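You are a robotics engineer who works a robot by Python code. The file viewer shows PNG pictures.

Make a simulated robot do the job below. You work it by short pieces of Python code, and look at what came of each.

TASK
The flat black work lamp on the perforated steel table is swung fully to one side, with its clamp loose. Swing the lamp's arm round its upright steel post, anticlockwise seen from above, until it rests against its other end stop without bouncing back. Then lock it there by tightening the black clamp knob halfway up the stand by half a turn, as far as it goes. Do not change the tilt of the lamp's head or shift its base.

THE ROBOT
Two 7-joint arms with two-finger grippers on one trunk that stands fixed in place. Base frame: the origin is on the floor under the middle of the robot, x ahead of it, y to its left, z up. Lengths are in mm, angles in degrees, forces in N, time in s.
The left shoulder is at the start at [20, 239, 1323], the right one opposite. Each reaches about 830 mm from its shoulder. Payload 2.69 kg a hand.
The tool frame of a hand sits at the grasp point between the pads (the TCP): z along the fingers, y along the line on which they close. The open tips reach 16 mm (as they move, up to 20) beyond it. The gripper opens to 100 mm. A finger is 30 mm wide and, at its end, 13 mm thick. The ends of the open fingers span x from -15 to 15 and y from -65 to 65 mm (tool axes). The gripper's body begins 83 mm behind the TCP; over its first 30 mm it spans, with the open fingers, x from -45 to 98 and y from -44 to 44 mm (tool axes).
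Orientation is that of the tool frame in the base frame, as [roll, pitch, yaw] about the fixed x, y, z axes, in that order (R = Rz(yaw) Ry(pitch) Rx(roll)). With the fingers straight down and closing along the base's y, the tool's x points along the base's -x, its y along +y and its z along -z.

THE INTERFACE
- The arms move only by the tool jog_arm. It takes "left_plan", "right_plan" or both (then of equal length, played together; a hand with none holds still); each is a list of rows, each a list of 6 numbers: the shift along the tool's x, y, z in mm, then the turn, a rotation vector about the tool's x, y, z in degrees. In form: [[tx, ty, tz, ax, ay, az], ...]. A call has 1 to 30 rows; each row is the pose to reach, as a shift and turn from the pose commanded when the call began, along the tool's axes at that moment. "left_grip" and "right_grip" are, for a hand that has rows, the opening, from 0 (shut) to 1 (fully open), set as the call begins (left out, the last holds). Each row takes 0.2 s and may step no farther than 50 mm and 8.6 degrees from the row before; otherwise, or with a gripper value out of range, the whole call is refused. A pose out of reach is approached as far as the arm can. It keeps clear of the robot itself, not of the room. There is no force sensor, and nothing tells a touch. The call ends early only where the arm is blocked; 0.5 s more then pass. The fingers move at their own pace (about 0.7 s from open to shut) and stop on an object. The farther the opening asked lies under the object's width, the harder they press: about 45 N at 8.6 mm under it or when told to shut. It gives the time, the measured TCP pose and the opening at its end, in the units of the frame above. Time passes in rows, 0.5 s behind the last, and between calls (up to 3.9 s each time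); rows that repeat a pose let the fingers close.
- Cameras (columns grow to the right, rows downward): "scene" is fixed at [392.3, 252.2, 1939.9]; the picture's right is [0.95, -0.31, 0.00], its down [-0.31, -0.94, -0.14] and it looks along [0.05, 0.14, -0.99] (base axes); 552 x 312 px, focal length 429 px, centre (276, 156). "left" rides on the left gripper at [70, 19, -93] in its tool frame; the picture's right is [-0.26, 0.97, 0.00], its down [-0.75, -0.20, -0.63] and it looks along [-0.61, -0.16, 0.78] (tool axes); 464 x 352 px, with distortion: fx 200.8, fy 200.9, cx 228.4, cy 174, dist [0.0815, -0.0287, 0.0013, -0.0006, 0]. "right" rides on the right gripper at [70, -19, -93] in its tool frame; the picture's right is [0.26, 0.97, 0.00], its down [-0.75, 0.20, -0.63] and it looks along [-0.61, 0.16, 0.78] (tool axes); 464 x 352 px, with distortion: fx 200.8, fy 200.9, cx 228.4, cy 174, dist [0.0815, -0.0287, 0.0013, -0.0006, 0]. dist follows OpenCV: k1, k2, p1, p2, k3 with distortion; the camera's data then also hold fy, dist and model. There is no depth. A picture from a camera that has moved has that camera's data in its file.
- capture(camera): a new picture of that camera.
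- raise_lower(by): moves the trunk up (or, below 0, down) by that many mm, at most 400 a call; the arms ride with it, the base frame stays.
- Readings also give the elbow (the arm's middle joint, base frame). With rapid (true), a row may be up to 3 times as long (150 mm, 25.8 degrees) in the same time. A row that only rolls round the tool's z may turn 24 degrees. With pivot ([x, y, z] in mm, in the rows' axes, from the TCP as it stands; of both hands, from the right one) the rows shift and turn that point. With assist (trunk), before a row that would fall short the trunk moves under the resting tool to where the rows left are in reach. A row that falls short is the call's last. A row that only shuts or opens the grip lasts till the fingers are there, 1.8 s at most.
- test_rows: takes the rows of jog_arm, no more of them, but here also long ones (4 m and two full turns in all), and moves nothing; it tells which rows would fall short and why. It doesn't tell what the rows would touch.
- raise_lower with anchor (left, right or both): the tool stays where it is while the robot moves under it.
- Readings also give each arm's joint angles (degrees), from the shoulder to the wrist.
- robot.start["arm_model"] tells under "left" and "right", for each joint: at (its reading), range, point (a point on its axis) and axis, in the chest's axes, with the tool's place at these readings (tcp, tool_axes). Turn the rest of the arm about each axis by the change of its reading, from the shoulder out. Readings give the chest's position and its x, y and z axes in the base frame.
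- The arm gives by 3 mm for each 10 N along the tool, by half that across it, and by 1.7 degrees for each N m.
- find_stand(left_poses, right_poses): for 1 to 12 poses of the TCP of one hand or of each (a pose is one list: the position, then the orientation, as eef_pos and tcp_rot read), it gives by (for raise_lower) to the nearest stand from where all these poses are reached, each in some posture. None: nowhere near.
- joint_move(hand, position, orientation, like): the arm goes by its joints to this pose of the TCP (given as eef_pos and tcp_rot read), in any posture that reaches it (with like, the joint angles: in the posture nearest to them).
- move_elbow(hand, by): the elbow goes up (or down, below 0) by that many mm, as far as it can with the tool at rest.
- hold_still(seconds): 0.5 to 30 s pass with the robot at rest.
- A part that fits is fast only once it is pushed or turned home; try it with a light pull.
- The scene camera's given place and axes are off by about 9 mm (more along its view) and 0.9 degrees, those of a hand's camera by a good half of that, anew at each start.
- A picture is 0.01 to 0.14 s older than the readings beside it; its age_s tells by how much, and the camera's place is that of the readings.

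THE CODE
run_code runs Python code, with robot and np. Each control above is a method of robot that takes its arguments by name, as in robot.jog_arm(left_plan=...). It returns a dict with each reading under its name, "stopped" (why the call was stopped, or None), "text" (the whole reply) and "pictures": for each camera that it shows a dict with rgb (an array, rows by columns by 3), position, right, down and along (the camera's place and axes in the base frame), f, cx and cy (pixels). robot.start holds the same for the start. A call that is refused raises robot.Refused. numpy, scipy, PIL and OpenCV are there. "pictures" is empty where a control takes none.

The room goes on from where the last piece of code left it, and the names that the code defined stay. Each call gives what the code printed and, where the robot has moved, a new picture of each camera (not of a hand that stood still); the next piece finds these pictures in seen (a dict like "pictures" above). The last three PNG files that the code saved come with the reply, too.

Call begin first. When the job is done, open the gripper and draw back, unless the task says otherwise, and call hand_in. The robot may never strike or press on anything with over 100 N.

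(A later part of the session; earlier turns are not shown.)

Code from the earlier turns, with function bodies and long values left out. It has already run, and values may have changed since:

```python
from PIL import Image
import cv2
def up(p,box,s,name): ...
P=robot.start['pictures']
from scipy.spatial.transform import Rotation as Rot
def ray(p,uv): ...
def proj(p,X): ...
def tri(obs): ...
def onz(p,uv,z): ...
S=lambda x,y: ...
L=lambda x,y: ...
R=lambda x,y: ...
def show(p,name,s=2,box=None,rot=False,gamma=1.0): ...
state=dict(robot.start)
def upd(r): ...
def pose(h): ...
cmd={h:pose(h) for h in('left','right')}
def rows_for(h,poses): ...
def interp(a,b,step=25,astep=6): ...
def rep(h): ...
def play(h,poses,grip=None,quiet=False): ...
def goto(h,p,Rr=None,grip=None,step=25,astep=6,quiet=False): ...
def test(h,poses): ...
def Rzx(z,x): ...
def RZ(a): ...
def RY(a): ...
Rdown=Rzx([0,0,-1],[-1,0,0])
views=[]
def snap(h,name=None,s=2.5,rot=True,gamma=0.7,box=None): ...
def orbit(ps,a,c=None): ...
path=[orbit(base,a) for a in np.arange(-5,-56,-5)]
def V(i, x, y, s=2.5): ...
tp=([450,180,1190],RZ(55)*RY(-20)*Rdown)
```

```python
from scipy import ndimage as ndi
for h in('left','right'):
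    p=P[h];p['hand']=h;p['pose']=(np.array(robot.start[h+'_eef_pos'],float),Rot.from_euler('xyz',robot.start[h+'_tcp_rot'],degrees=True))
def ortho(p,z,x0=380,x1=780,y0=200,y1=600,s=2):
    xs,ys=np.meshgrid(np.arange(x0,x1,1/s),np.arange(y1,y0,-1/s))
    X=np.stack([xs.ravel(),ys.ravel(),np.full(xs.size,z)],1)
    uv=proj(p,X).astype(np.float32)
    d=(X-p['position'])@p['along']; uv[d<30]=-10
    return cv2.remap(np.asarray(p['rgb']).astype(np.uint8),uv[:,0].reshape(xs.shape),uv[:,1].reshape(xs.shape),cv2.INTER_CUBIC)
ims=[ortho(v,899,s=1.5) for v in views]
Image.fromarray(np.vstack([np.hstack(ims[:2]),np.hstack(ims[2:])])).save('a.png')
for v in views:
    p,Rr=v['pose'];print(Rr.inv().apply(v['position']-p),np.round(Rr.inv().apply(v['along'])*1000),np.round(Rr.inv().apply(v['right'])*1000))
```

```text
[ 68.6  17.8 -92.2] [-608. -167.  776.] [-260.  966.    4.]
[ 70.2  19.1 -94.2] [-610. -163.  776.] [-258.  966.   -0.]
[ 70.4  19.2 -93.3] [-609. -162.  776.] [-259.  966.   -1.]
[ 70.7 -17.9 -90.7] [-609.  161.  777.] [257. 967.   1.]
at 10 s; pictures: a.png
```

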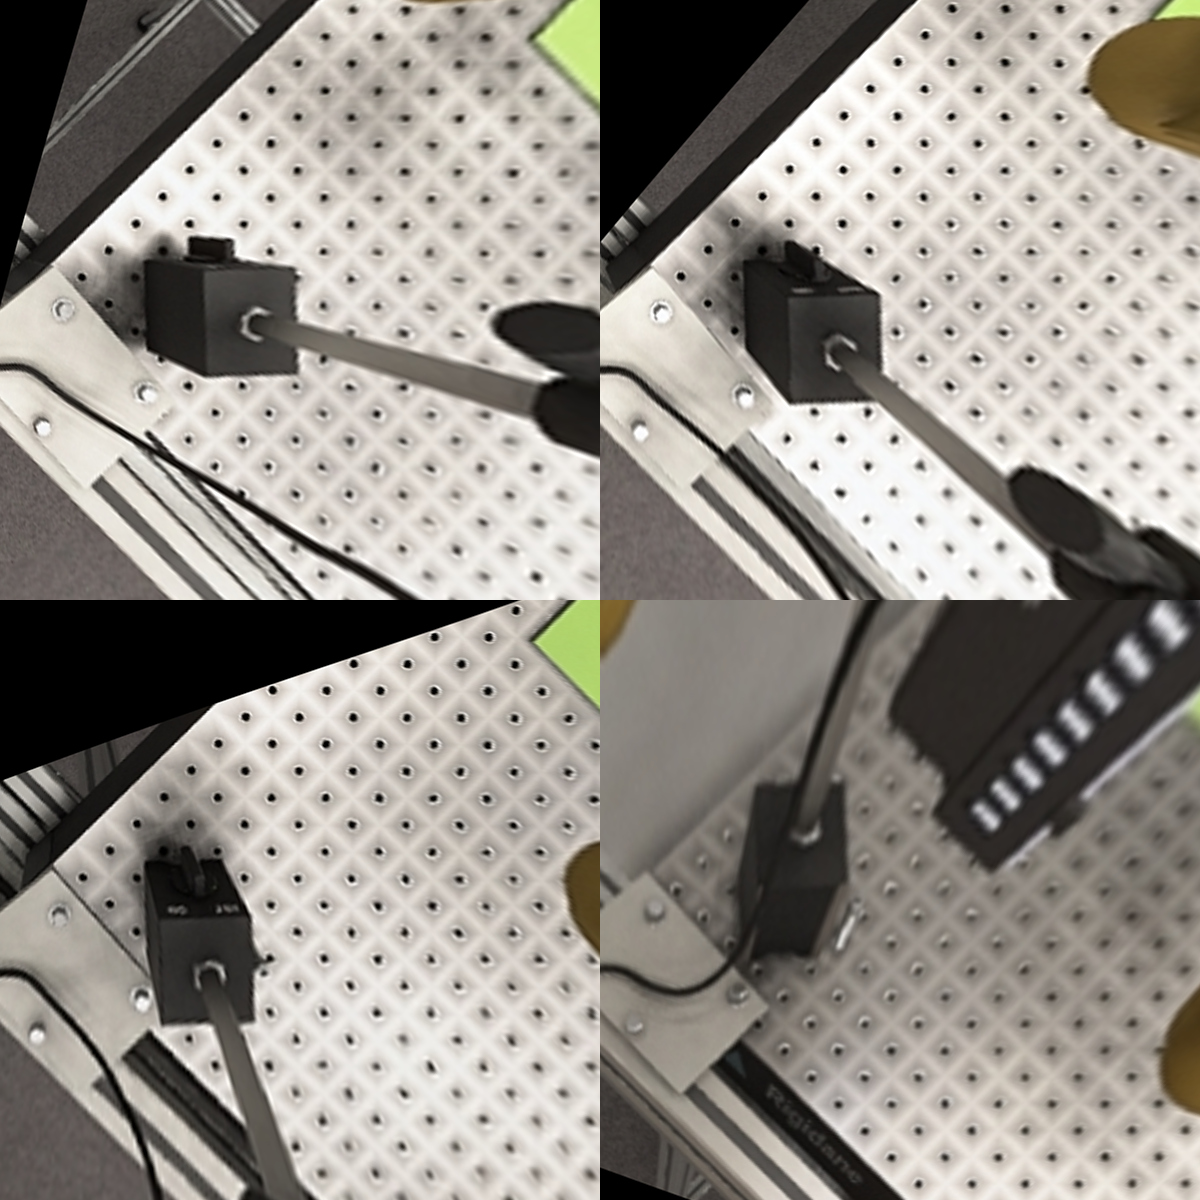

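```python
def snap(h,name=None,s=2.5,rot=True,gamma=0.7,box=None,q=False):
    r=upd(robot.capture(camera=h));p=r['pictures'][h];p['hand']=h
    if h!='scene': p['pose']=pose(h)
    views.append(p)
    if name: show(p,name,s,rot=rot,gamma=gamma,box=box)
    if not q: print('view',len(views)-1)
    return p
def hold(s=0.5): return upd(robot.hold_still(seconds=s))
def RX(a): return Rot.from_euler('x',a,degrees=True)
hold(1);rep('left');rep('right')
snap('left');snap('right')
Lp=[([500,560,1100],RZ(-40)*RY(10)*Rdown),
    ([520,570,1100],RZ(0)*RY(20)*Rdown),
    ([520,570,1100],RZ(-20)*RX(-25)*RY(0)*Rdown),
    ([480,560,1100],RZ(-20)*RX(15)*RY(-10)*Rdown),
    ([450,540,1080],RZ(-20)*RY(-35)*Rdown)]
Rp=[([560,150,1130],RZ(45)*RY(0)*Rdown),
    ([600,150,1100],RZ(30)*RY(20)*Rdown),
    ([580,140,1100],RZ(0)*RX(25)*RY(0)*Rdown),
    ([560,130,1100],RZ(30)*RX(-20)*RY(-5)*Rdown),
    ([500,150,1080],RZ(30)*RY(-35)*Rdown)]
test('left',Lp);test('right',Rp)
```

```text
left t 11.4 pos [ 468.5  519.7 1150.5] rot [179.8  20.4 125.2] w 100.1 err [-1.7 -1.9  0.5] [-0.2 -0.4  0.3] 
  j [146.   42.  -17.3  80.   -0.3 -52.5 -95. ] elbow [ 173.9  463.7 1502.8]
right t 11.4 pos [ 448.6  177.6 1191.5] rot [-179.8   19.8 -124.8] w 100.0 err [-1.4 -2.4  1.5] [-0.3 -0.   0.1] 
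  j [ 112.4   -8.1   75.8   78.8  104.4   60.9 -149.9] elbow [ 314.1 -165.6 1437.9]
view 4
view 5
left hand would fall short: row 2, 3, 4 (row 2: the arm is stretched; short by 12.0 mm and 18.0 degrees; another posture of the arm reaches the last pose; with assist the robot looks for a place from which the rows are in reach)
right hand would fall short: row 1, 2, 3, 4, 5 (row 1: joint 2, 7 at its end (1 is at the shoulder); short by 49.0 mm and 8.0 degrees; another posture of the arm reaches the last pose; with assist the robot looks for a place from which the rows are in reach)
at 11 s; pictures: scene
```

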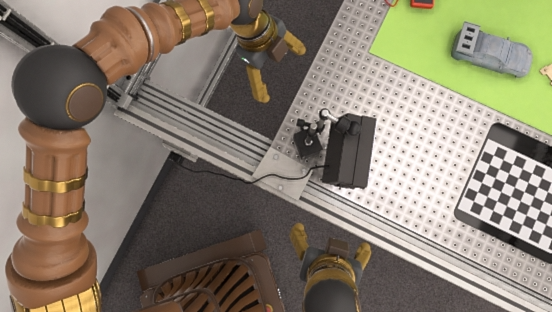

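```python
from scipy.optimize import least_squares
AM=robot.start['arm_model']
def chest(dz=0):
    return np.array(state['chest position'],float)+[0,0,dz],np.array(state['chest axes'],float).T
def fk(h,q,dz=0,pts=False):
    m=AM[h];Rm=np.eye(3);t=np.zeros(3);out=[]
    for i in range(7):
        pt=np.array(m['point'][i]);ax=np.array(m['axis'][i]);ax=ax/np.linalg.norm(ax)
        out.append(Rm@pt+t)
        Ri=cv2.Rodrigues(ax*np.radians(q[i]-m['at'][i]))[0]
        t=t+Rm@(pt-Ri@pt);Rm=Rm@Ri
    cp,cR=chest(dz)
    p=cp+cR@(Rm@np.array(m['tcp'])+t);Rr=cR@Rm@np.array(m['tool_axes']).T
    if pts: return p,Rot.from_matrix(Rr),np.array([cp+cR@o for o in out])
    return p,Rot.from_matrix(Rr)
def ik(h,p,Rr,q0,dz=0,w=0.02,margin=3):
    rg=np.array(AM[h]['range']);lo,hi=rg[:,0]+margin,rg[:,1]-margin
    q0=np.clip(np.array(q0,float),lo+.01,hi-.01)
    def f(q):
        pp,RR=fk(h,q,dz);return np.r_[pp-p,3*(RR*Rr.inv()).as_rotvec(degrees=True),w*(q-q0)]
    s=least_squares(f,q0,bounds=(lo,hi),max_nfev=60)
    return s.x,np.linalg.norm(s.fun[:6])
for h in('left','right'):
    p,Rr,pts=fk(h,state[h+'_joint angles'],pts=True);print(p-pose(h)[0],(Rr*pose(h)[1].inv()).as_rotvec(degrees=True));print(pts)
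print(state['chest position'],state['chest axes'],state['trunk travel left (down, up)'])
```

```text
[-20.1   0.5   9.2] [-0.2 -0.9 -0.1]
[[  20.   169.9 1324.5]
 [  20.   238.9 1324.5]
 [  60.1  303.6 1384.1]
 [ 174.1  461.2 1502.5]
 [ 253.4  511.3 1468.7]
 [ 403.5  578.9 1351. ]
 [ 415.6  563.1 1299.8]]
[-20.6   1.1   7.2] [-0.  -1.1  0. ]
[[  20.  -169.7 1324.6]
 [  20.  -238.7 1324.6]
 [ 108.5 -225.1 1361.1]
 [ 314.1 -164.9 1438. ]
 [ 354.7  -74.  1431.5]
 [ 384.2  122.1 1390.9]
 [ 395.9  137.2 1339.4]]
[22.8, 0.2, 1324.1] [[0.9999, 0.0, -0.0173], [0.0, 1.0, -0.0001], [0.0173, 0.0001, 0.9999]] [-550.0, 140.0]
at 11 s; pictures: none, as the robot has not moved
```

```python
_Rc=RY(0.98)
def chest(dz=0):
    return _Rc.apply(np.array(state['chest position'],float)+[0,0,dz]),_Rc.as_matrix()@np.array(state['chest axes'],float).T
for h in('left','right'):
    p,Rr,pts=fk(h,state[h+'_joint angles'],pts=True);print(p-pose(h)[0],(Rr*pose(h)[1].inv()).as_rotvec(degrees=True))
print('barrel',tri([V(0,642,168),V(1,596,168),V(2,545,180),V(3,619,252)]))
print('ball',tri([V(2,527,194),V(3,655,267)]))
print('post top',tri([V(0,615,341),V(1,620,338),V(2,621,341),V(3,537,348)]))
cmd['left']=pose('left');cmd['right']=pose('right')
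a=([470,520,1290],RZ(-50)*RY(-10)*Rdown)
b=([500,420,1290],RZ(-37)*Rdown)
c=([538,378,1290],RZ(-37)*Rdown)
test('left',[a,b,c]+[orbit((np.array([538,378,1200.]),c[1]),t) for t in (0,30,60,90,120)])
goto('left',*a);snap('left');goto('left',*b);snap('left','a.png');
```

```text
[-0.3  0.5  1.4] [-0.2  0.1 -0.1]
[-0.2  1.1 -0.3] [-0.  -0.1  0. ]
barrel (array([ 542.2,  370.7, 1196. ]), array([1.1, 2. , 1.2, 3. ]))
ball (array([ 559.8,  358.5, 1189.1]), array([1.2, 1.2]))
post top (array([ 502. ,  396.5, 1130.2]), array([2.1, 1.7, 0.7, 3.8]))
every row is in reach
left t 13.1 pos [ 471.   522.1 1288.4] rot [-179.7   10.   129.6] w 100.1 err [ 1.   2.1 -1.6] [-0.2  0.2 -0.5] 
  j [153.   27.5 -23.1  71.6  -1.3 -70.6 -83.8] elbow [ 170.1  398.3 1561.9]
view 6
left t 15.5 pos [ 501.   419.8 1290.1] rot [179.7  -0.1 142.7] w 100.1 err [ 1.  -0.2  0.1] [ 0.3 -0.1 -0.3] 
  j [148.3   9.9 -20.7  77.    3.1 -69.2 -61.1] elbow [ 206.2  307.4 1576. ]
view 7
at 15 s; pictures: scene, left, a.png
```

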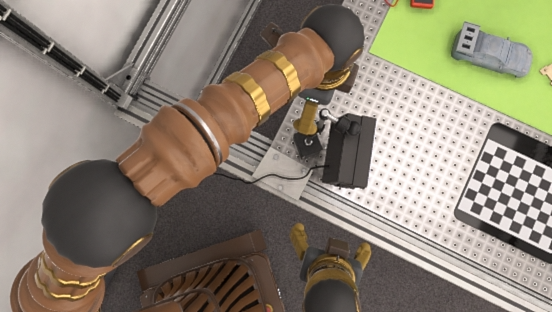

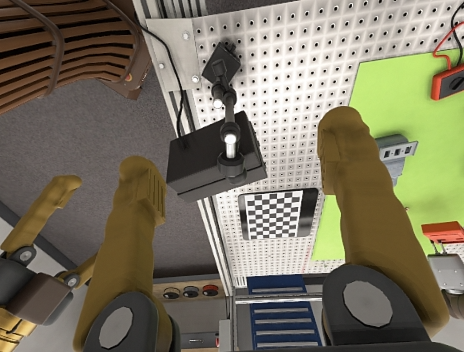

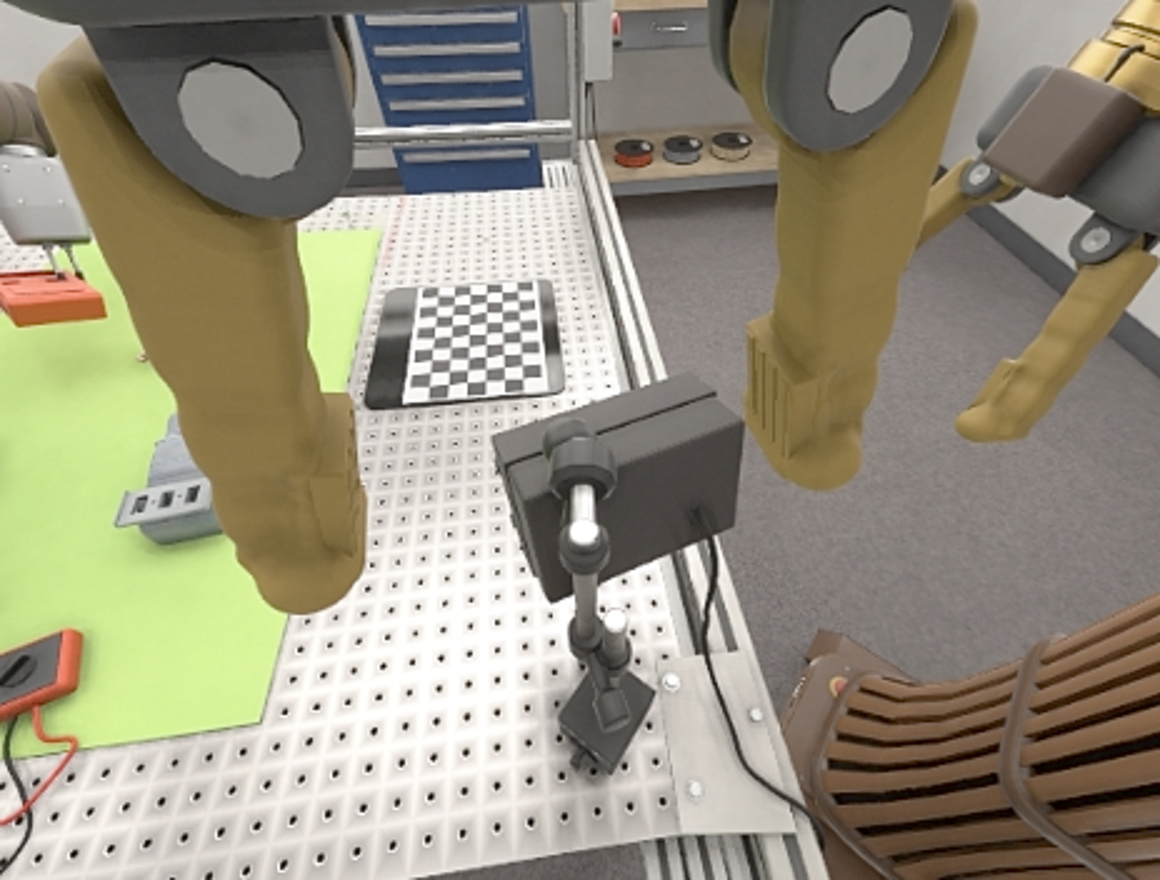

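```python
goto('left',[545,400,1275],RZ(0)*RY(10)*Rdown);snap('left','a.png')
goto('left',[545,400,1275],RZ(50)*RY(0)*Rdown);snap('left','b.png')
goto('left',[545,400,1290],RZ(0)*RX(15)*RY(0)*Rdown);snap('left')
goto('left',[560,375,1275],RZ(-45)*RY(15)*Rdown);snap('left','c.png');
```

```text
left t 17.6 pos [ 544.2  400.5 1273.8] rot [179.8 -10.5 179.8] w 100.1 err [-0.8  0.5 -1.2] [ 0.2  0.5 -0.2] 
  j [130.5   6.1 -25.2  52.4  11.3 -88.5 -23.8] elbow [ 279.7  287.3 1511. ]
view 8
left t 20.0 pos [ 545.1  401.4 1276.7] rot [ 179.8   -0.2 -130.2] w 100.1 err [0.1 1.4 1.7] [-0.   0.3 -0.2] 
  j [135.1  -0.3 -34.8  66.2  25.1 -75.5  17.4] elbow [ 263.9  254.1 1531.9]
view 9
left t 22.4 pos [ 544.8  401.3 1292.3] rot [ 164.8   -0.1 -179.9] w 100.1 err [-0.2  1.3  2.3] [0.2 0.1 0.1] 
  j [139.2  -4.5 -28.5  70.9   7.9 -67.5 -21.3] elbow [ 249.1  226.7 1550.4]
view 10
left t 24.6 pos [ 559.   375.5 1275.3] rot [-179.6  -15.5  135.1] w 100.1 err [-1.   0.5  0.3] [0.1 0.6 0.2] 
  j [129.7   3.  -17.2  51.2  -1.6 -86.8 -58.7] elbow [ 285.5  264.7 1511.5]
view 11
at 25 s; pictures: scene, left, a.png, b.png, c.png
```

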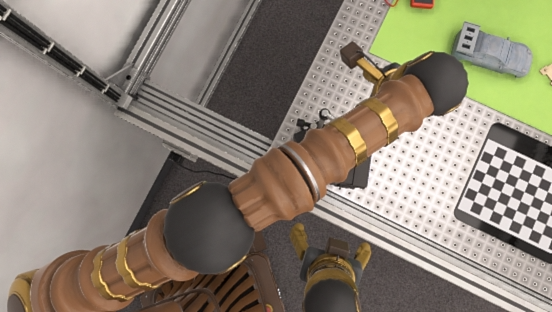

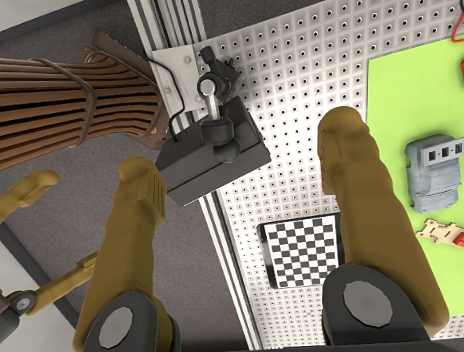

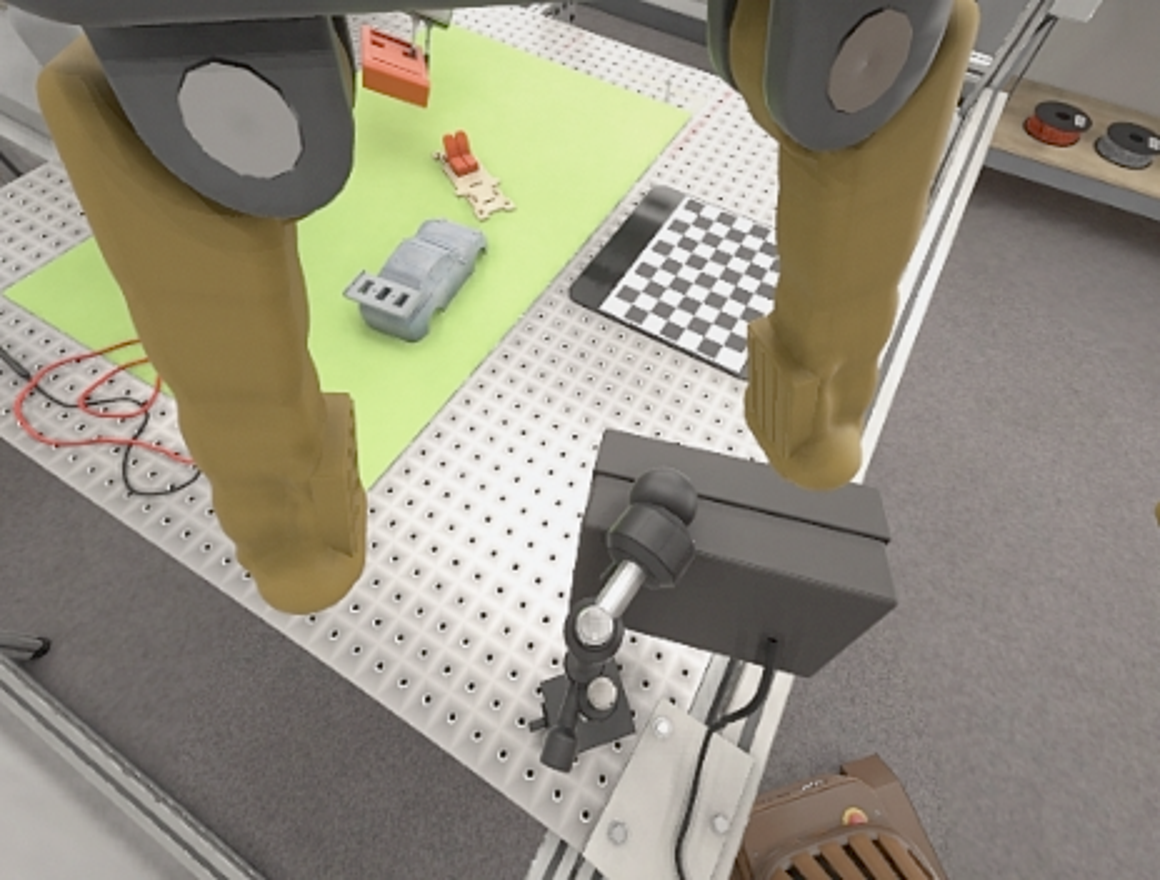

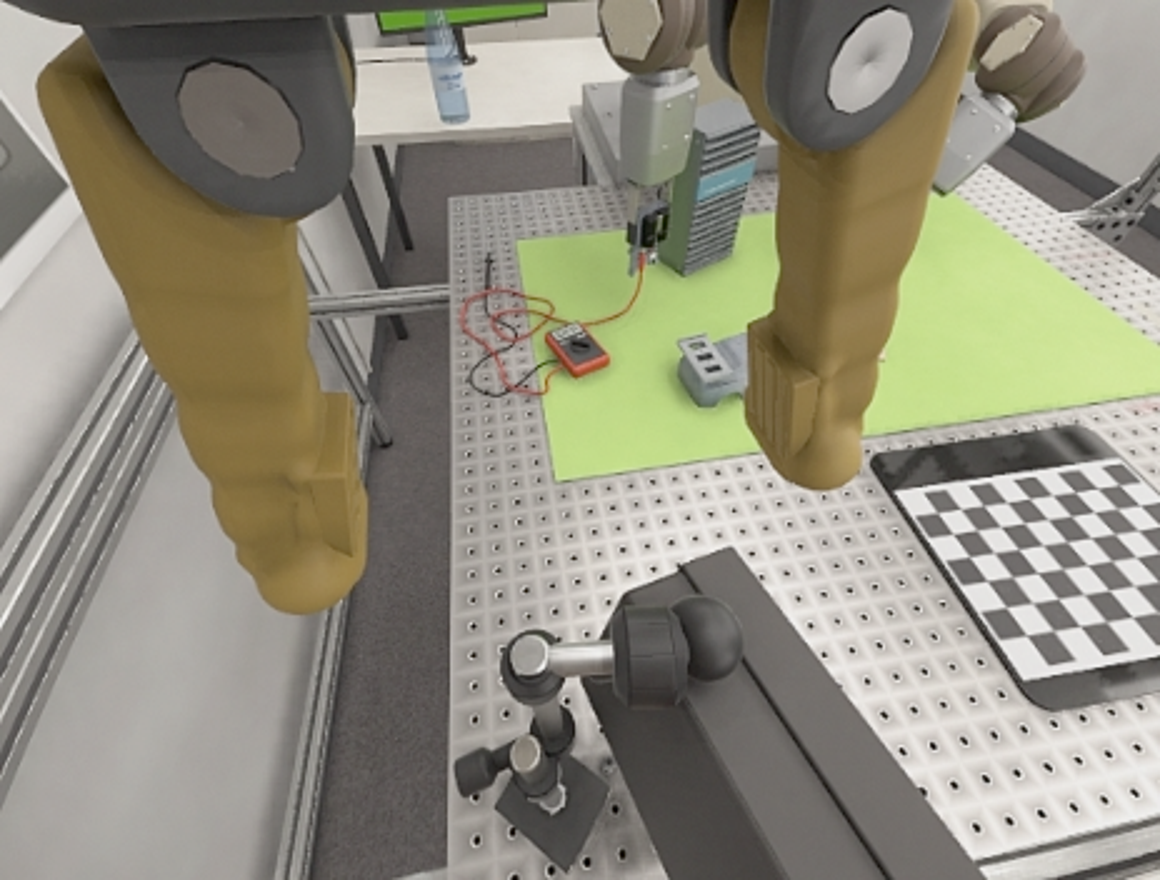

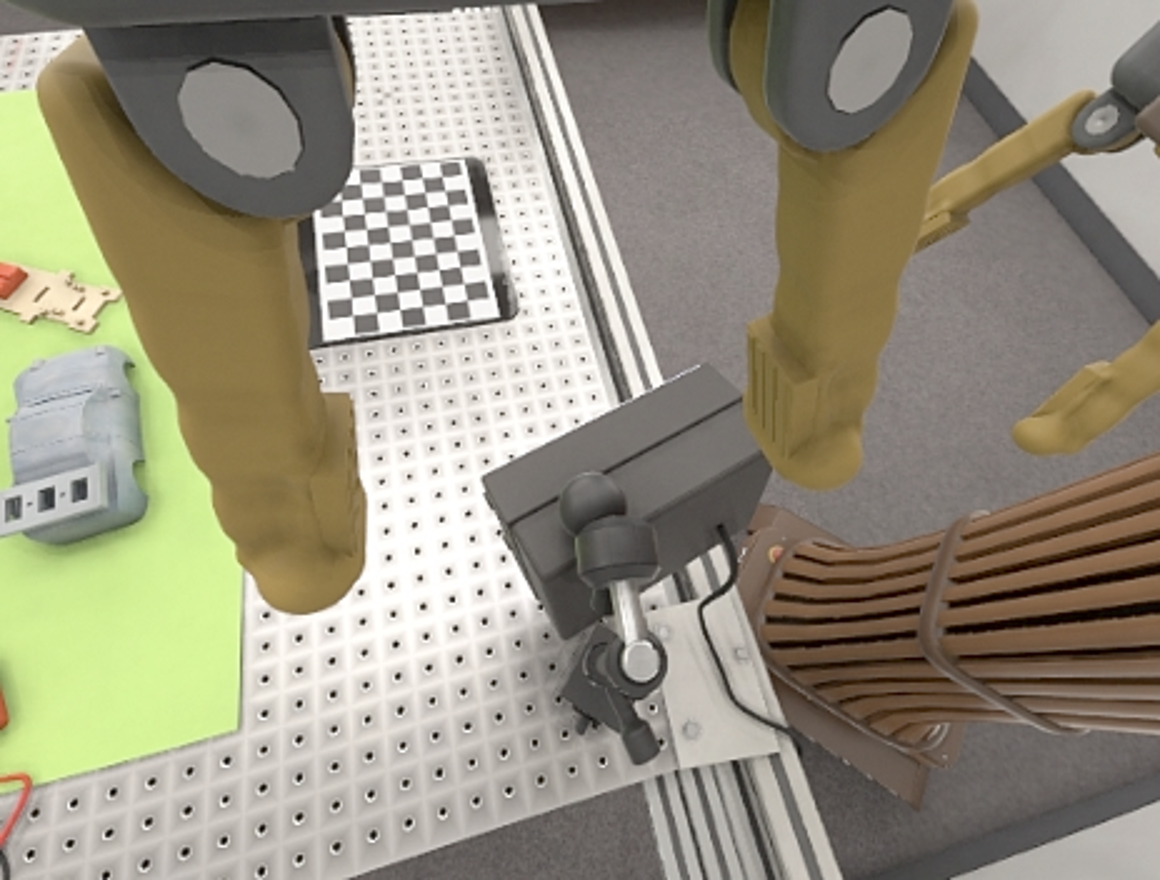

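```python
def holes(p,z=899,rmax=650):
    a=np.asarray(p['rgb']).astype(float);g=a.mean(2)
    d=ndi.gaussian_filter(g,2.0)-ndi.gaussian_filter(g,0.8)
    bg=ndi.median_filter(g,7)
    mn=ndi.minimum_filter(bg,7)
    sat=ndi.uniform_filter(a.max(2)-a.min(2),7)
    pk=(d==ndi.maximum_filter(d,5))&(d>0.06*bg)&(mn>90)&(mn>0.75*bg)&(sat<28)
    out=[]
    for v,u in zip(*np.nonzero(pk)):
        if not(4<u<g.shape[1]-5 and 4<v<g.shape[0]-5): continue
        du=0.5*(d[v,u-1]-d[v,u+1])/(d[v,u-1]-2*d[v,u]+d[v,u+1]);dv=0.5*(d[v-1,u]-d[v+1,u])/(d[v-1,u]-2*d[v,u]+d[v+1,u])
        uv=(u+du,v+dv);o,dd=ray(p,uv)
        if dd[2]>-0.45: continue
        X=onz(p,uv,z)
        if np.linalg.norm(X-o)>rmax: continue
        if X[0]+X[1]<830 or X[1]-X[0]>-5: continue
        out.append((*uv,*X[:2]))
    return np.array(out).reshape(-1,4)
allv=[P['left'],P['right']]+views
for p in allv: p['holes']=holes(p)
print([len(p['holes']) for p in allv])
# grid phase per view
def phase(H,pitch,ang):
    c,s=np.cos(np.radians(ang)),np.sin(np.radians(ang))
    X=H[:,2:]-[500,400];a=X@[c,s];b=X@[-s,c]
    return np.exp(2j*np.pi*a/pitch).mean(),np.exp(2j*np.pi*b/pitch).mean()
for p in allv:
    H=p['holes'];best=max(((sum(map(abs,phase(H,pi,an))),pi,an) for pi in np.arange(24,27,.05) for an in np.arange(43,47,.1)))
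    print(p['hand'],np.round(best,2).tolist(),np.angle(phase(H,*best[1:]))/2/np.pi*best[1])
```

```text
[76, 20, 146, 190, 167, 162, 171, 152, 139, 145, 170, 166, 161, 190]
left [1.91, 25.45, 44.6] [12.2  7.1]
right [1.99, 25.4, 45.4] [6.7 9.4]
left [1.86, 25.35, 44.6] [-11.1   6.6]
left [1.84, 25.35, 44.5] [-10.4   7.8]
left [1.83, 25.25, 44.5] [-9.1  6.3]
right [1.57, 25.05, 45.3] [5.7 1.7]
left [1.79, 25.25, 44.6] [-9.5  6.2]
right [1.64, 25.0, 45.4] [5.7 1.1]
left [1.95, 25.35, 44.6] [-12.5   5.9]
left [1.85, 25.4, 44.7] [-11.6   6.6]
left [1.8, 25.3, 44.7] [11.9  7.9]
left [1.82, 25.35, 44.7] [11.   7.7]
left [1.84, 25.35, 44.7] [11.2  7. ]
left [1.76, 25.45, 44.7] [-12.    8.5]
at 25 s; pictures: none, as the robot has not moved
```

```python
def camR(p): return np.stack([p['right'],p['down'],p['along']],1)
def corr(p,m):
    q=dict(p);Rc=camR(p)
    q['position']=np.array(p['position'])+Rc@m[:3]
    R2=Rc@Rot.from_rotvec(m[3:6],degrees=True).as_matrix()
    q['right'],q['down'],q['along']=R2.T
    return q
def gridpts(g,ij):
    R_=Rot.from_euler('xyz',[g[5],g[6],g[3]],degrees=True)
    return np.array(g[:3])+R_.apply(np.c_[ij*g[4],np.zeros(len(ij))])
def assign(p,ref=(13.,7.)):
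    H=p['holes'];best=max(((sum(map(abs,phase(H,pi,an))),pi,an) for pi in np.arange(24.6,26,.05) for an in np.arange(44,46,.1)))
    _,pi,an=best;ph=np.angle(phase(H,pi,an))/2/np.pi*pi
    ph=ph+pi*np.round((np.array(ref)-ph)/pi)
    c,s=np.cos(np.radians(an)),np.sin(np.radians(an));X=H[:,2:]-[500,400]
    ab=(np.c_[X@[c,s],X@[-s,c]]-ph)/pi;ij=np.round(ab);ok=np.abs(ab-ij).max(1)<0.2
    p['ij']=ij[ok];p['uv']=H[ok,:2]
for p in allv: assign(p)
def BA(vs,g0,m0,verbose=True):
    n=len(vs)
    def unpack(x): return x[:7],{'left':x[7:13],'right':x[13:19]},x[19:].reshape(n,6)
    def f(x,parts=False):
        g,m,e=unpack(x);res=[]
        for p,ee in zip(vs,e):
            res.append(((proj(corr(p,m[p['hand']]+ee),gridpts(g,p['ij']))-p['uv'])/0.4).ravel())
        if parts: return res
        return np.concatenate(res+[(e/[.7,.7,.7,.15,.15,.15]).ravel(),x[7:19]/([4,4,4,.6,.6,.6]*2),g[5:7]/0.2])
    x0=np.r_[g0,m0['left'],m0['right'],np.zeros(6*n)]
    s=least_squares(f,x0,loss='soft_l1',max_nfev=25,x_scale='jac')
    g,m,e=unpack(s.x);cov=np.linalg.inv(s.jac.T@s.jac);sd=np.sqrt(np.diag(cov))
    with np.printoptions(precision=2):
        print('grid',g,sd[:7]);print('left',m['left'],sd[7:13]);print('right',m['right'],sd[13:19])
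        if verbose:
            for p,ee,r in zip(vs,e,f(s.x,True)): print(p['hand'],len(p['ij']),ee,round(float(np.median(np.abs(r))*.4),2))
    for p,ee in zip(vs,e): p['e']=ee
    return g,m
g0=np.array([500+(13-7)*.707,400+20*.707,899,45,25.2,0,0])
G,M=BA(allv,g0,{'left':np.zeros(6),'right':np.zeros(6)})
```

```text
grid [505.05 413.25 899.17  44.72  25.41   0.01  -0.08] [0.72 0.73 1.34 0.15 0.09 0.08 0.09]
left [-3.01 -0.31 -0.25 -0.19  0.23  0.08] [0.76 1.1  1.49 0.09 0.13 0.12]
right [ 1.21  6.96 -0.04  0.15 -0.24  0.4 ] [1.34 1.48 1.56 0.15 0.16 0.14]
left 73 [ 0.13 -0.13  0.12  0.05  0.03 -0.04] 0.07
right 20 [ 0.06 -0.27  0.38  0.15 -0.03 -0.  ] 0.11
left 138 [-0.33 -0.2  -0.85  0.07 -0.   -0.05] 0.08
left 178 [-0.14  0.02  0.76  0.01 -0.05 -0.05] 0.09
left 157 [-0.32  0.15  0.13 -0.01 -0.05 -0.03] 0.09
right 131 [-0.19  0.2  -0.13 -0.05  0.03  0.02] 0.11
left 158 [-0.15  0.27  0.06 -0.   -0.07 -0.03] 0.08
right 128 [ 0.16  0.18 -0.21 -0.05 -0.01  0.  ] 0.1
left 137 [ 0.12 -0.61 -0.36  0.1   0.07  0.06] 0.06
left 138 [ 0.19 -0.33  0.45  0.05 -0.04  0.05] 0.06
left 157 [-0.07  0.68 -0.23 -0.09  0.06  0.01] 0.07
left 154 [-0.09  0.47 -0.5  -0.08 -0.08 -0.01] 0.09
left 150 [ 0.25  0.03  0.03 -0.05  0.18  0.04] 0.07
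left 172 [ 0.33 -0.27  0.26 -0.05  0.02  0.05] 0.08
at 25 s; pictures: none, as the robot has not moved
```

```python
def cal(p): return corr(p,M[p['hand']]+p.get('e',0))
def V(i,x,y,s=2.5): return (cal(views[i]),(464-x/s-.5,352-y/s-.5))
print('post top',tri([V(0,615,341),V(1,620,338),V(2,621,341),V(3,537,348),V(7,616,621),V(8,602,694),V(9,525,753)]))
print('post foot',tri([V(0,630,603),V(1,632,601),V(2,636,601),V(3,530,545),V(9,550,797)]))
print('knob face',tri([V(0,578,468),V(1,611,471),V(2,652,467)]))
print('arm top',tri([V(0,583,151),V(1,576,149),V(2,566,156),V(7,583,534),V(8,593,626),V(9,529,654),V(11,642,662)]))
print('barrel',tri([V(0,642,168),V(3,619,252),V(7,582,468),V(8,650,544),V(9,650,656),V(11,616,553)]))
print('ball',tri([V(3,655,267),V(8,664,500),V(9,703,638),V(11,592,504)]))
print('head top corners')
print(tri([V(7,493,436),V(8,604,430),V(9,731,547),V(11,483,481)]))
print(tri([V(7,690,374),V(8,876,488),V(11,706,365)]))
print(tri([V(7,743,421),V(8,896,601),V(2,676,199)]))
print(tri([V(7,735,525),V(8,812,677)]))
```

```text
post top (array([ 499.4,  396.9, 1132.7]), array([0.5, 0.8, 0.9, 2.3, 0.6, 0.9, 0.4]))
post foot (array([500. , 397. , 957.3]), array([0.1, 0. , 0.2, 1.7, 1.8]))
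knob face (array([ 478.2,  423.8, 1082.1]), array([0.1, 0.1, 0. ]))
arm top (array([ 515.9,  400.3, 1206.7]), array([0.3, 0.7, 0.2, 0.7, 0.3, 0.6, 0.2]))
barrel (array([ 540.1,  370.2, 1197.8]), array([2.6, 2. , 0.9, 1.3, 1.1, 1.8]))
ball (array([ 557.6,  358.4, 1193.3]), array([1.8, 1. , 1.3, 0.8]))
head top corners
(array([ 608.7,  366.8, 1166.8]), array([0.7, 0.8, 1.2, 1.1]))
(array([ 548.7,  251.5, 1163.4]), array([0.5, 0.7, 0.6]))
(array([ 500.6,  278.9, 1175.7]), array([0.2, 0.1, 0.1]))
(array([ 481.2,  289.1, 1097.4]), array([0.1, 0.1]))
at 25 s; pictures: none, as the robot has not moved
```

```python
C=np.array([499.7,397.0,0])
p=cal(views[9]);tp_,tR=views[9]['pose']
def tool_on_y(i,x,y,Y):
    pc,uv=V(i,x,y);o,d=ray(pc,uv);tp_,tR=views[i]['pose'];o=tR.inv().apply(o-tp_);d=tR.inv().apply(d)
    return o+d*(Y-o[1])/d[1]
for xy in [(748,322),(748,412),(790,456),(791,377)]: print(tool_on_y(9,*xy,-50))
A_,B_,C_,D_=map(np.array,[(608.7,366.8,1166.8),(548.7,251.5,1163.4),(500.6,278.9,1175.7),(481.2,289.1,1097.4)])
def swing(X,th): return C+RZ(th).apply(np.array(X,float)-C)
def overlay(p,segs,name,s=4,box=None,gamma=.6,pts=None):
    a=(255*(np.asarray(p['rgb'])/255.)**gamma).astype(np.uint8)
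    a=cv2.resize(a,None,fx=s,fy=s,interpolation=cv2.INTER_CUBIC)
    pc=cal(p) if p['hand']!='scene' else p
    for sg in segs:
        uv=(proj(pc,sg)+.5)*s-.5
        cv2.polylines(a,[np.round(uv*16).astype(np.int32)],False,(255,0,0),1,cv2.LINE_AA,4)
    if box: a=a[box[1]*s:box[3]*s,box[0]*s:box[2]*s]
    if p['hand']!='scene': a=a[::-1,::-1]
    Image.fromarray(a).save(name)
def seg(a,b,n=20): return np.linspace(a,b,n)
Lv=A_-B_;Hv=D_-C_
hs=[seg(A_,B_),seg(B_,C_),seg(C_,D_),seg(C_,C_+Lv*.9),seg(D_,D_+Lv*.9),seg(B_,B_+Hv),seg(B_+Hv,D_)]
p=snap('right')
overlay(p,hs+[seg(C+[0,0,957],C+[0,0,1132])],'a.png',5,(130,90,300,290))
```

```text
[-18.4 -50.  -13.7]
[ -6.7 -50.    7.3]
[ 12.7 -50.    2.5]
[  2.9 -50.  -14.2]
view 12
at 25 s; pictures: a.png
```

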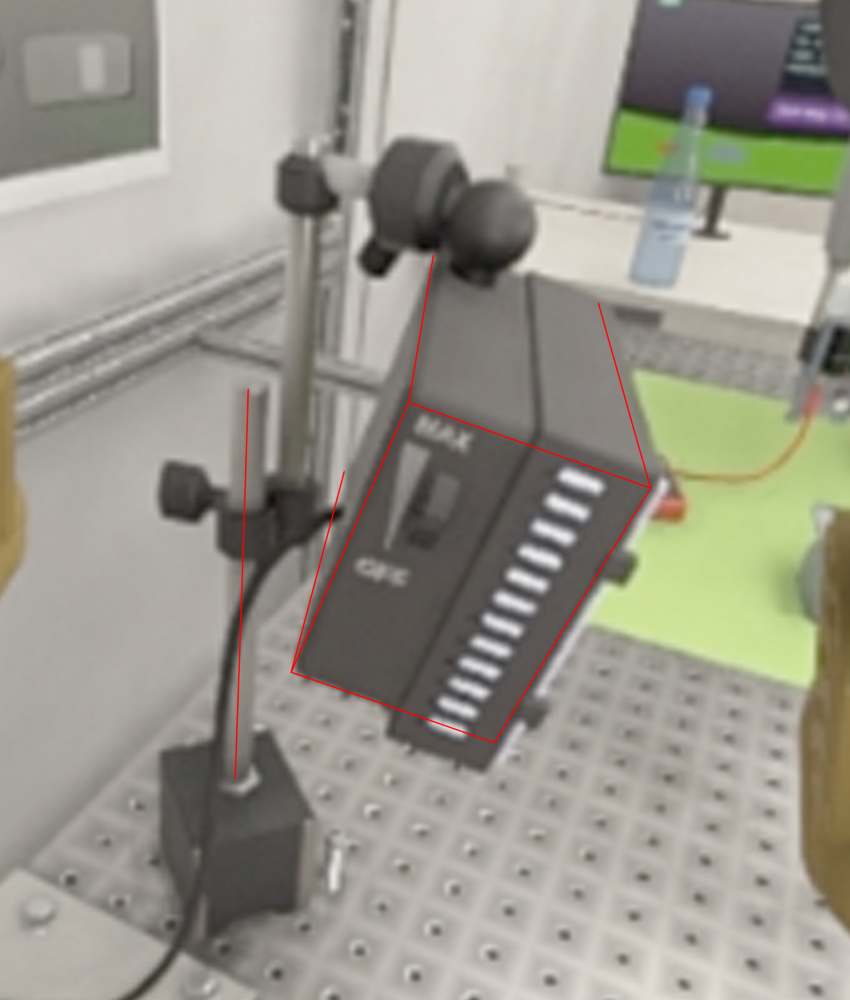

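```python
sd=np.array([np.cos(np.radians(-51.2)),np.sin(np.radians(-51.2)),0]);nd=np.array([-sd[1],sd[0],0])
Bc=np.array([540.1,370.2,1197.5])
g0p=Bc-2*sd+[0,0,6];g0R=RZ(-51.2)*Rdown
test('left',[(g0p+[0,0,60],g0R)]+[orbit((g0p,g0R),t) for t in (0,30,60,90,120,150)])
goto('left',g0p+[0,0,60],g0R,grip=0.6)
goto('left',g0p+[0,0,25],g0R,step=10)
snap('left','a.png');p=snap('right');show(p,'b.png',5,(130,120,300,320),True,.6)
```

```text
every row is in reach
left t 25.9 pos [ 538.2  373.2 1264.4] rot [-179.9   -0.4  128.7] w 59.7 err [-0.6  1.4  0.9] [ 0.2  0.3 -0.1] 
  j [142.    7.3 -15.   72.7   3.9 -68.1 -68.8] elbow [ 238.   286.9 1555.7]
left t 27.1 pos [ 539.   373.7 1228.9] rot [-179.8   -0.4  128.7] w 59.7 err [0.2 1.9 0.4] [ 0.2  0.4 -0.1] 
  j [139.8   7.7 -14.4  75.7   3.9 -63.  -68.8] elbow [ 244.9  287.  1548. ]
view 13
view 14
at 27 s; pictures: scene, left, a.png, b.png
```

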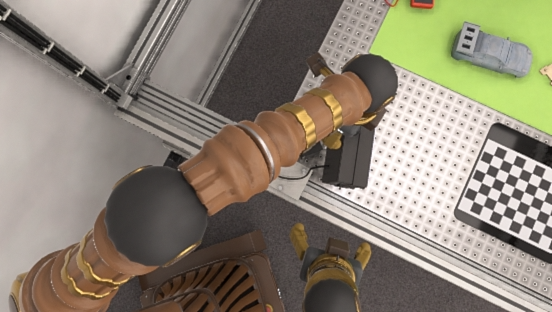

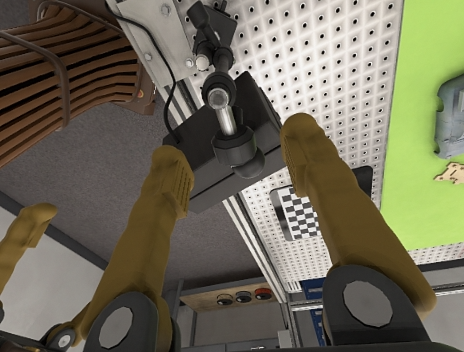

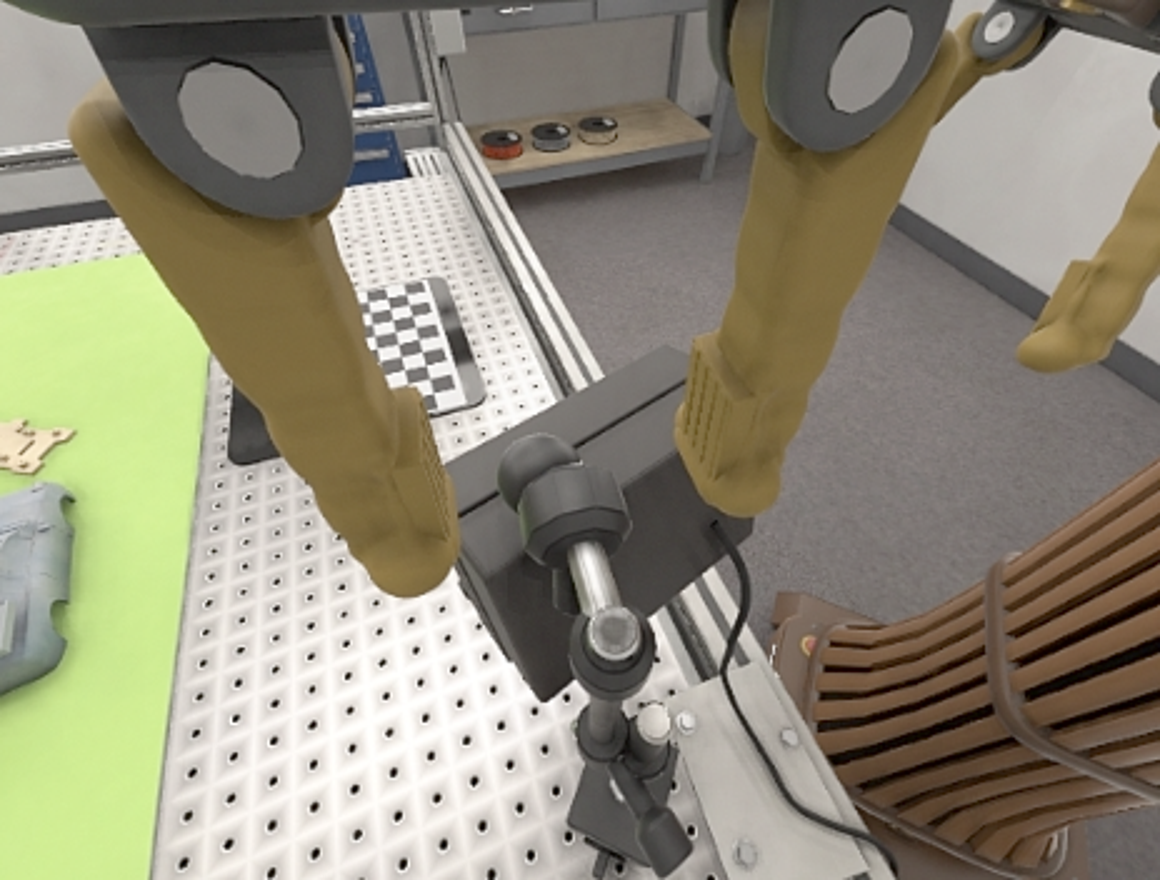

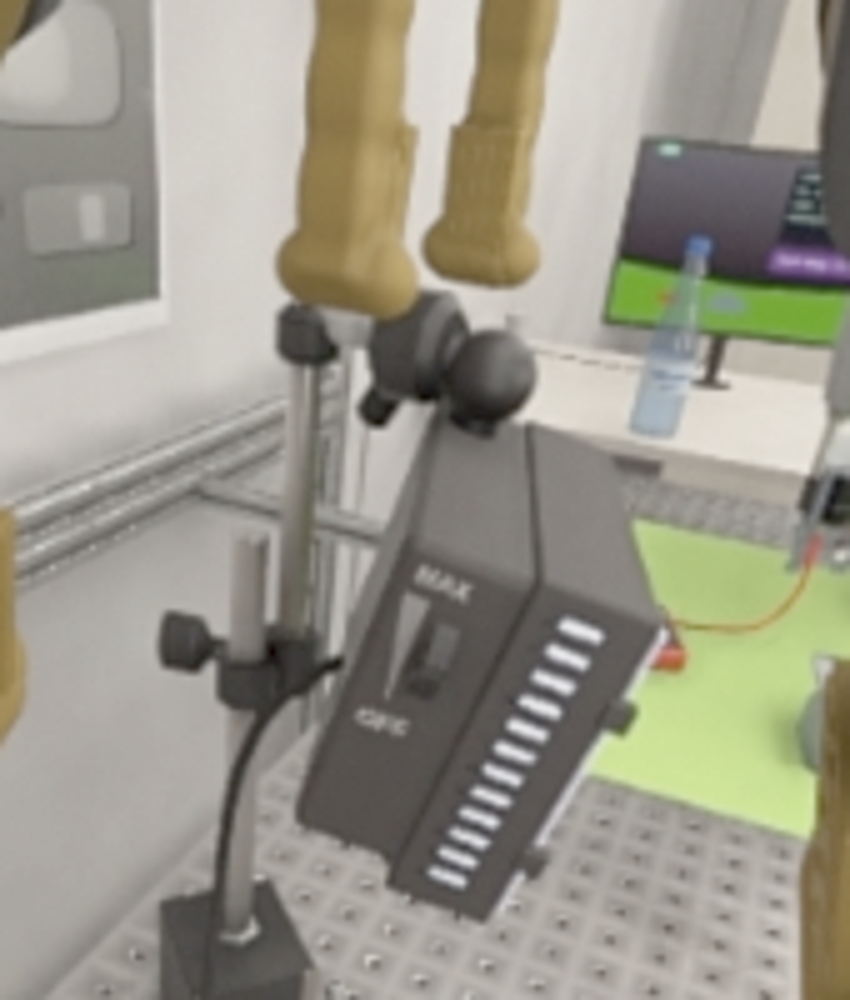

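```python
g0p=Bc-2*sd+[0,-1.5,7.5]
goto('left',g0p,g0R,step=6)
play('left',[cmd['left']]*3,grip=0.42)
snap('left','a.png');p=snap('right');show(p,'b.png',5,(130,120,300,320),True,.6)
```

```text
left t 28.2 pos [ 539.   370.9 1205.4] rot [-179.8   -0.4  128.7] w 59.7 err [0.2 0.6 0.4] [ 0.2  0.4 -0.1] 
  j [137.9   7.9 -13.8  77.2   4.  -59.7 -68.6] elbow [ 255.2  287.9 1542.9]
left t 29.2 pos [ 539.4  370.6 1205.3] rot [-179.7   -0.4  128.8] w 41.8 err [0.6 0.3 0.3] [0.1 0.5 0. ] 
  j [137.8   7.9 -13.8  77.    4.  -59.9 -68.6] elbow [ 253.7  289.3 1543. ]
view 15
view 16
at 29 s; pictures: scene, left, a.png, b.png
```

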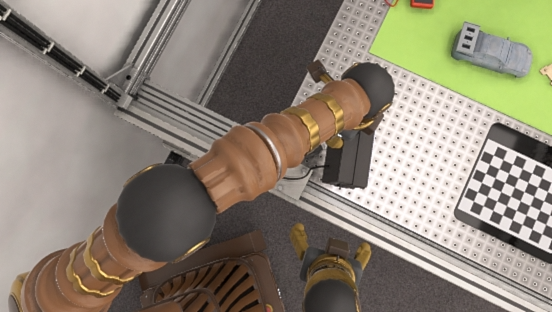

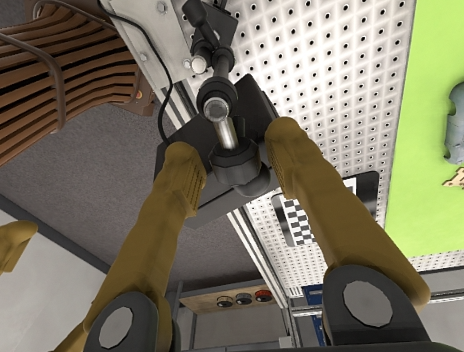

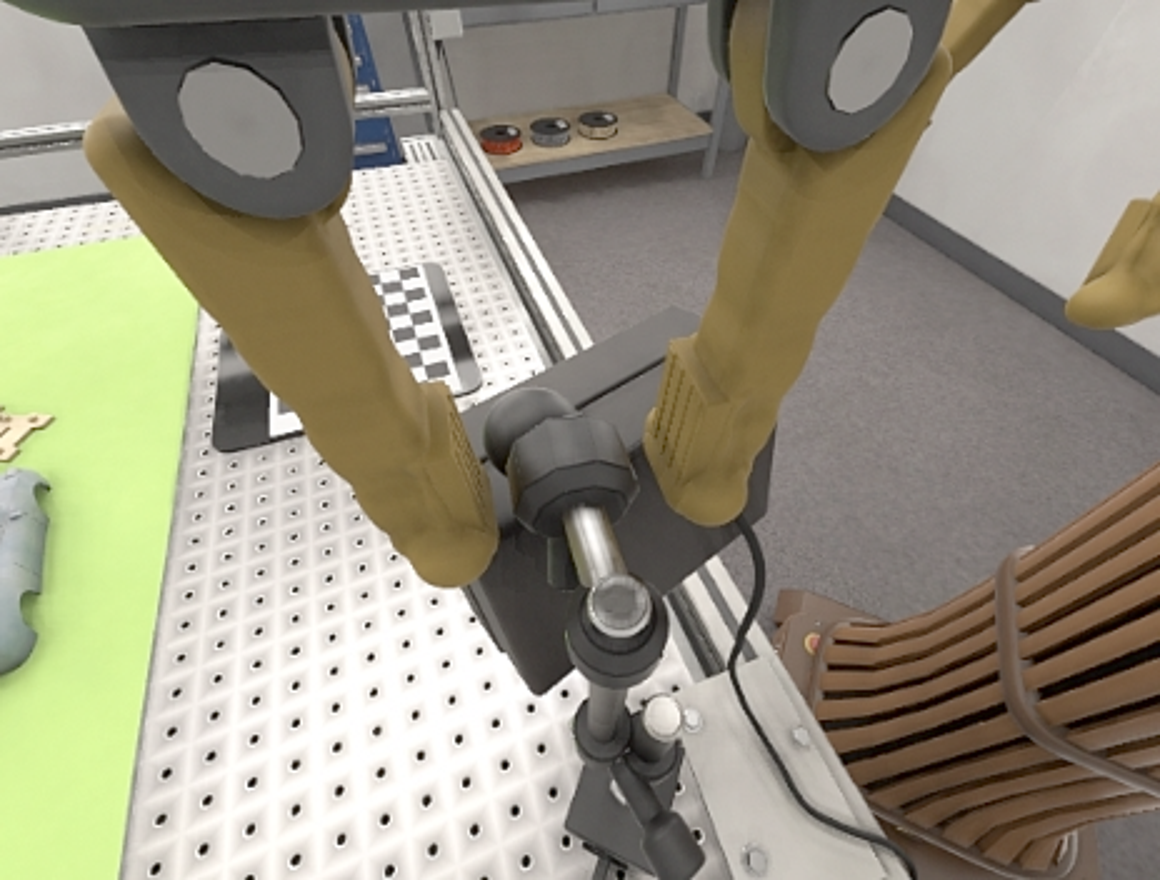

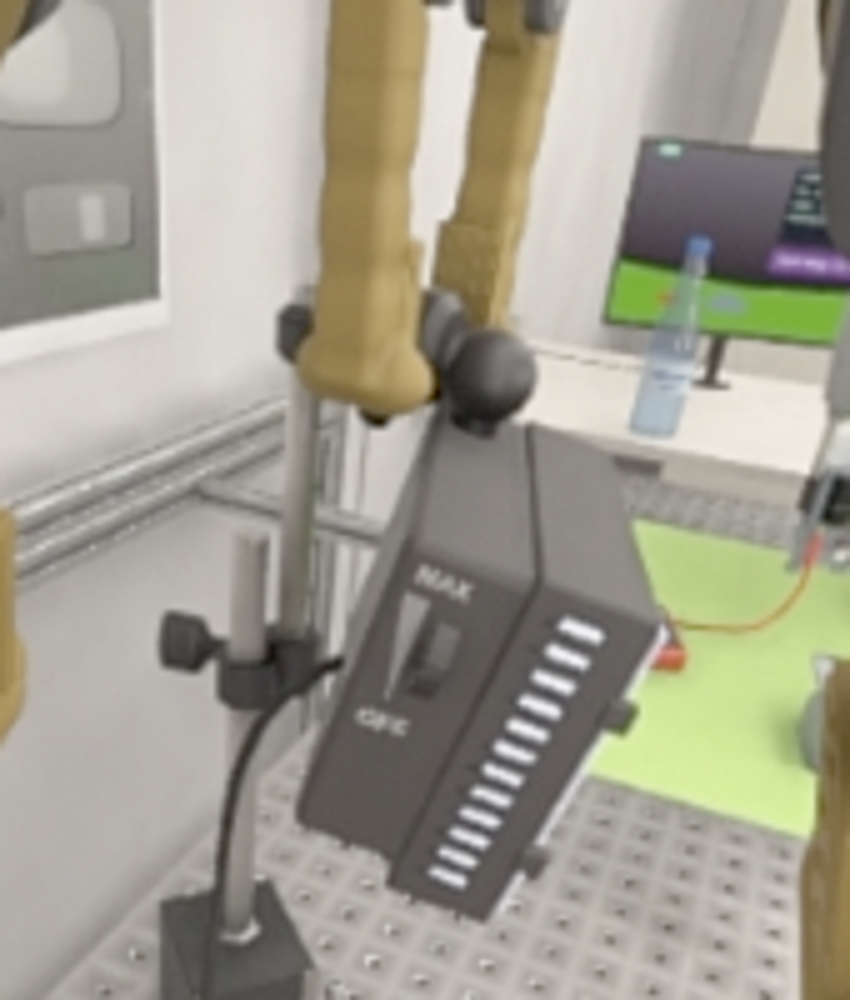

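```python
Dv=B_-C_
def facepts():
    F=[]
    def face(o,a,b,n):
        la,lb=np.linalg.norm(a),np.linalg.norm(b)
        s,t=np.meshgrid(np.arange(-2,la+2.1,1.5)/la,np.arange(-2,lb+2.1,1.5)/lb)
        F.append((o+s.reshape(-1,1)*a+t.reshape(-1,1)*b,n/np.linalg.norm(n)))
    face(C_,Dv,Hv,-Lv)           # dimmer side
    face(C_,Lv*0.55,Dv,-Hv)      # top
    face(C_,Lv*0.55,Hv*0.4,-Dv)  # back (upper, away from cable)
    face(B_,Lv*0.9,Hv,Dv)
    return F
FP=facepts()
def gray(p):
    g=np.log(np.asarray(p['rgb']).astype(float).mean(2)+15);return ndi.gaussian_filter(g,0.7)
def samp(g,uv): return ndi.map_coordinates(g,[uv[:,1],uv[:,0]],order=1,mode='nearest')
def dtheta(p0,p1,th,rng=(-2,8)):
    pc=cal(refR);X=[]
    for pts,n in FP:
        c=swing(pts.mean(0),th);v=pc['position']-c
        if RZ(th).apply(n)@v/np.linalg.norm(v)>0.12: X.append(pts)
    X=np.vstack(X);g0,g1=gray(p0),gray(p1);a=samp(g0,proj(pc,swing(X,th)))
    def cost(d):
        r=samp(g1,proj(pc,swing(X,th+d)))-a;r-=np.median(r);return np.mean(np.sqrt(r*r+.03**2))
    ds=np.arange(*rng,0.2);d=ds[np.argmin([cost(d) for d in ds])]
    ds=d+np.arange(-.2,.21,.02);return ds[np.argmin([cost(d) for d in ds])]
refR=views[16];refL=views[15]
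def grab(h):
    r=upd(robot.capture(camera=h));p=r['pictures'][h];p['hand']=h
    if h!='scene':p['pose']=pose(h)
    return p
def shift(p0,p1,box,m=25):
    x0,y0,x1,y1=box;g0=gray(p0).astype(np.float32);g1=gray(p1).astype(np.float32)
    r=cv2.matchTemplate(g1[max(0,y0-m):y1+m,max(0,x0-m):x1+m],g0[y0:y1,x0:x1],cv2.TM_CCOEFF_NORMED)
    v,u=np.unravel_index(r.argmax(),r.shape)
    du=dv=0
    if 0<u<r.shape[1]-1 and 0<v<r.shape[0]-1:
        du=.5*(r[v,u-1]-r[v,u+1])/(r[v,u-1]-2*r[v,u]+r[v,u+1]);dv=.5*(r[v-1,u]-r[v+1,u])/(r[v-1,u]-2*r[v,u]+r[v+1,u])
    return np.array([u+du-min(m,x0),v+dv-min(m,y0)])
sw=dict(a=0.,th=0.,last=refR,log=[],frames=[])
G0=(g0p.copy(),g0R)
def ang(p): return np.degrees(np.arctan2(p[1]-C[1],p[0]-C[0]))
def step(da=1.):
    a0=sw['a'];sw['a']+=da
    play('left',[orbit(G0,a0+da/2,C),orbit(G0,sw['a'],C)],quiet=True)
    pr=grab('right');pl=grab('left')
    d=dtheta(sw['last'],pr,sw['th']);sw['th']+=d;sw['last']=pr
    pm=pose('left')[0];am=(ang(pm)-ang(G0[0])+90)%360-90
    bs=shift(refR,pr,(236,108,268,140),5);ls=shift(refL,pl,(216,140,256,192))
    sw['log'].append((sw['a'],am,sw['th'],d));sw['frames'].append((pr,pl))
    print('cmd %.1f meas %.1f lamp %.2f d %.2f lag %.2f | err'%(sw['a'],am,sw['th'],d,sw['a']-sw['th']),pm-cmd['left'][0],'base',np.round(bs,2).tolist(),'inhand',np.round(ls,1).tolist())
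    return d
for i in range(9):
    step(1)
show(sw['frames'][-1][1],'a.png',2.5,rot=True,gamma=.7);show(sw['last'],'b.png',5,(130,100,300,300),True,.6)
```

```text
cmd 1.0 meas 1.0 lamp -0.02 d -0.02 lag 1.02 | err [-0.2  0.2  1.8] base [-0.07, -0.0] inhand [-0.8, 0.9]
cmd 2.0 meas 3.4 lamp -0.00 d 0.02 lag 2.00 | err [1.  0.8 0.7] base [-0.07, 0.01] inhand [-2.1, 2.1]
cmd 3.0 meas 4.0 lamp 0.02 d 0.02 lag 2.98 | err [0.7 0.6 0.8] base [-0.08, -0.04] inhand [-2.4, 2.4]
cmd 4.0 meas 3.2 lamp -0.00 d -0.02 lag 4.00 | err [-0.  -0.8  0.2] base [-0.08, 0.01] inhand [-2.6, 1.3]
cmd 5.0 meas 4.9 lamp -0.00 d -0.00 lag 5.00 | err [ 0.7 -0.5  0.8] base [-0.09, -0.0] inhand [-3.5, 3.3]
cmd 6.0 meas 7.1 lamp 0.02 d 0.02 lag 5.98 | err [ 0.8  0.6 -0.1] base [-0.12, -0.01] inhand [-4.8, 3.7]
cmd 7.0 meas 6.7 lamp -0.00 d -0.02 lag 7.00 | err [ 0.3 -0.4  0.1] base [-0.11, -0.01] inhand [-5.6, 2.8]
cmd 8.0 meas 8.1 lamp -0.02 d -0.02 lag 8.02 | err [ 0.3 -0.1  1.2] base [-0.09, 0.0] inhand [-6.5, 5.0]
cmd 9.0 meas 9.5 lamp 0.64 d 0.66 lag 8.36 | err [-0.7  0.8 -0.4] base [-0.17, -0.03] inhand [-6.2, 5.1]
at 36 s; pictures: scene, left, a.png, b.png
```

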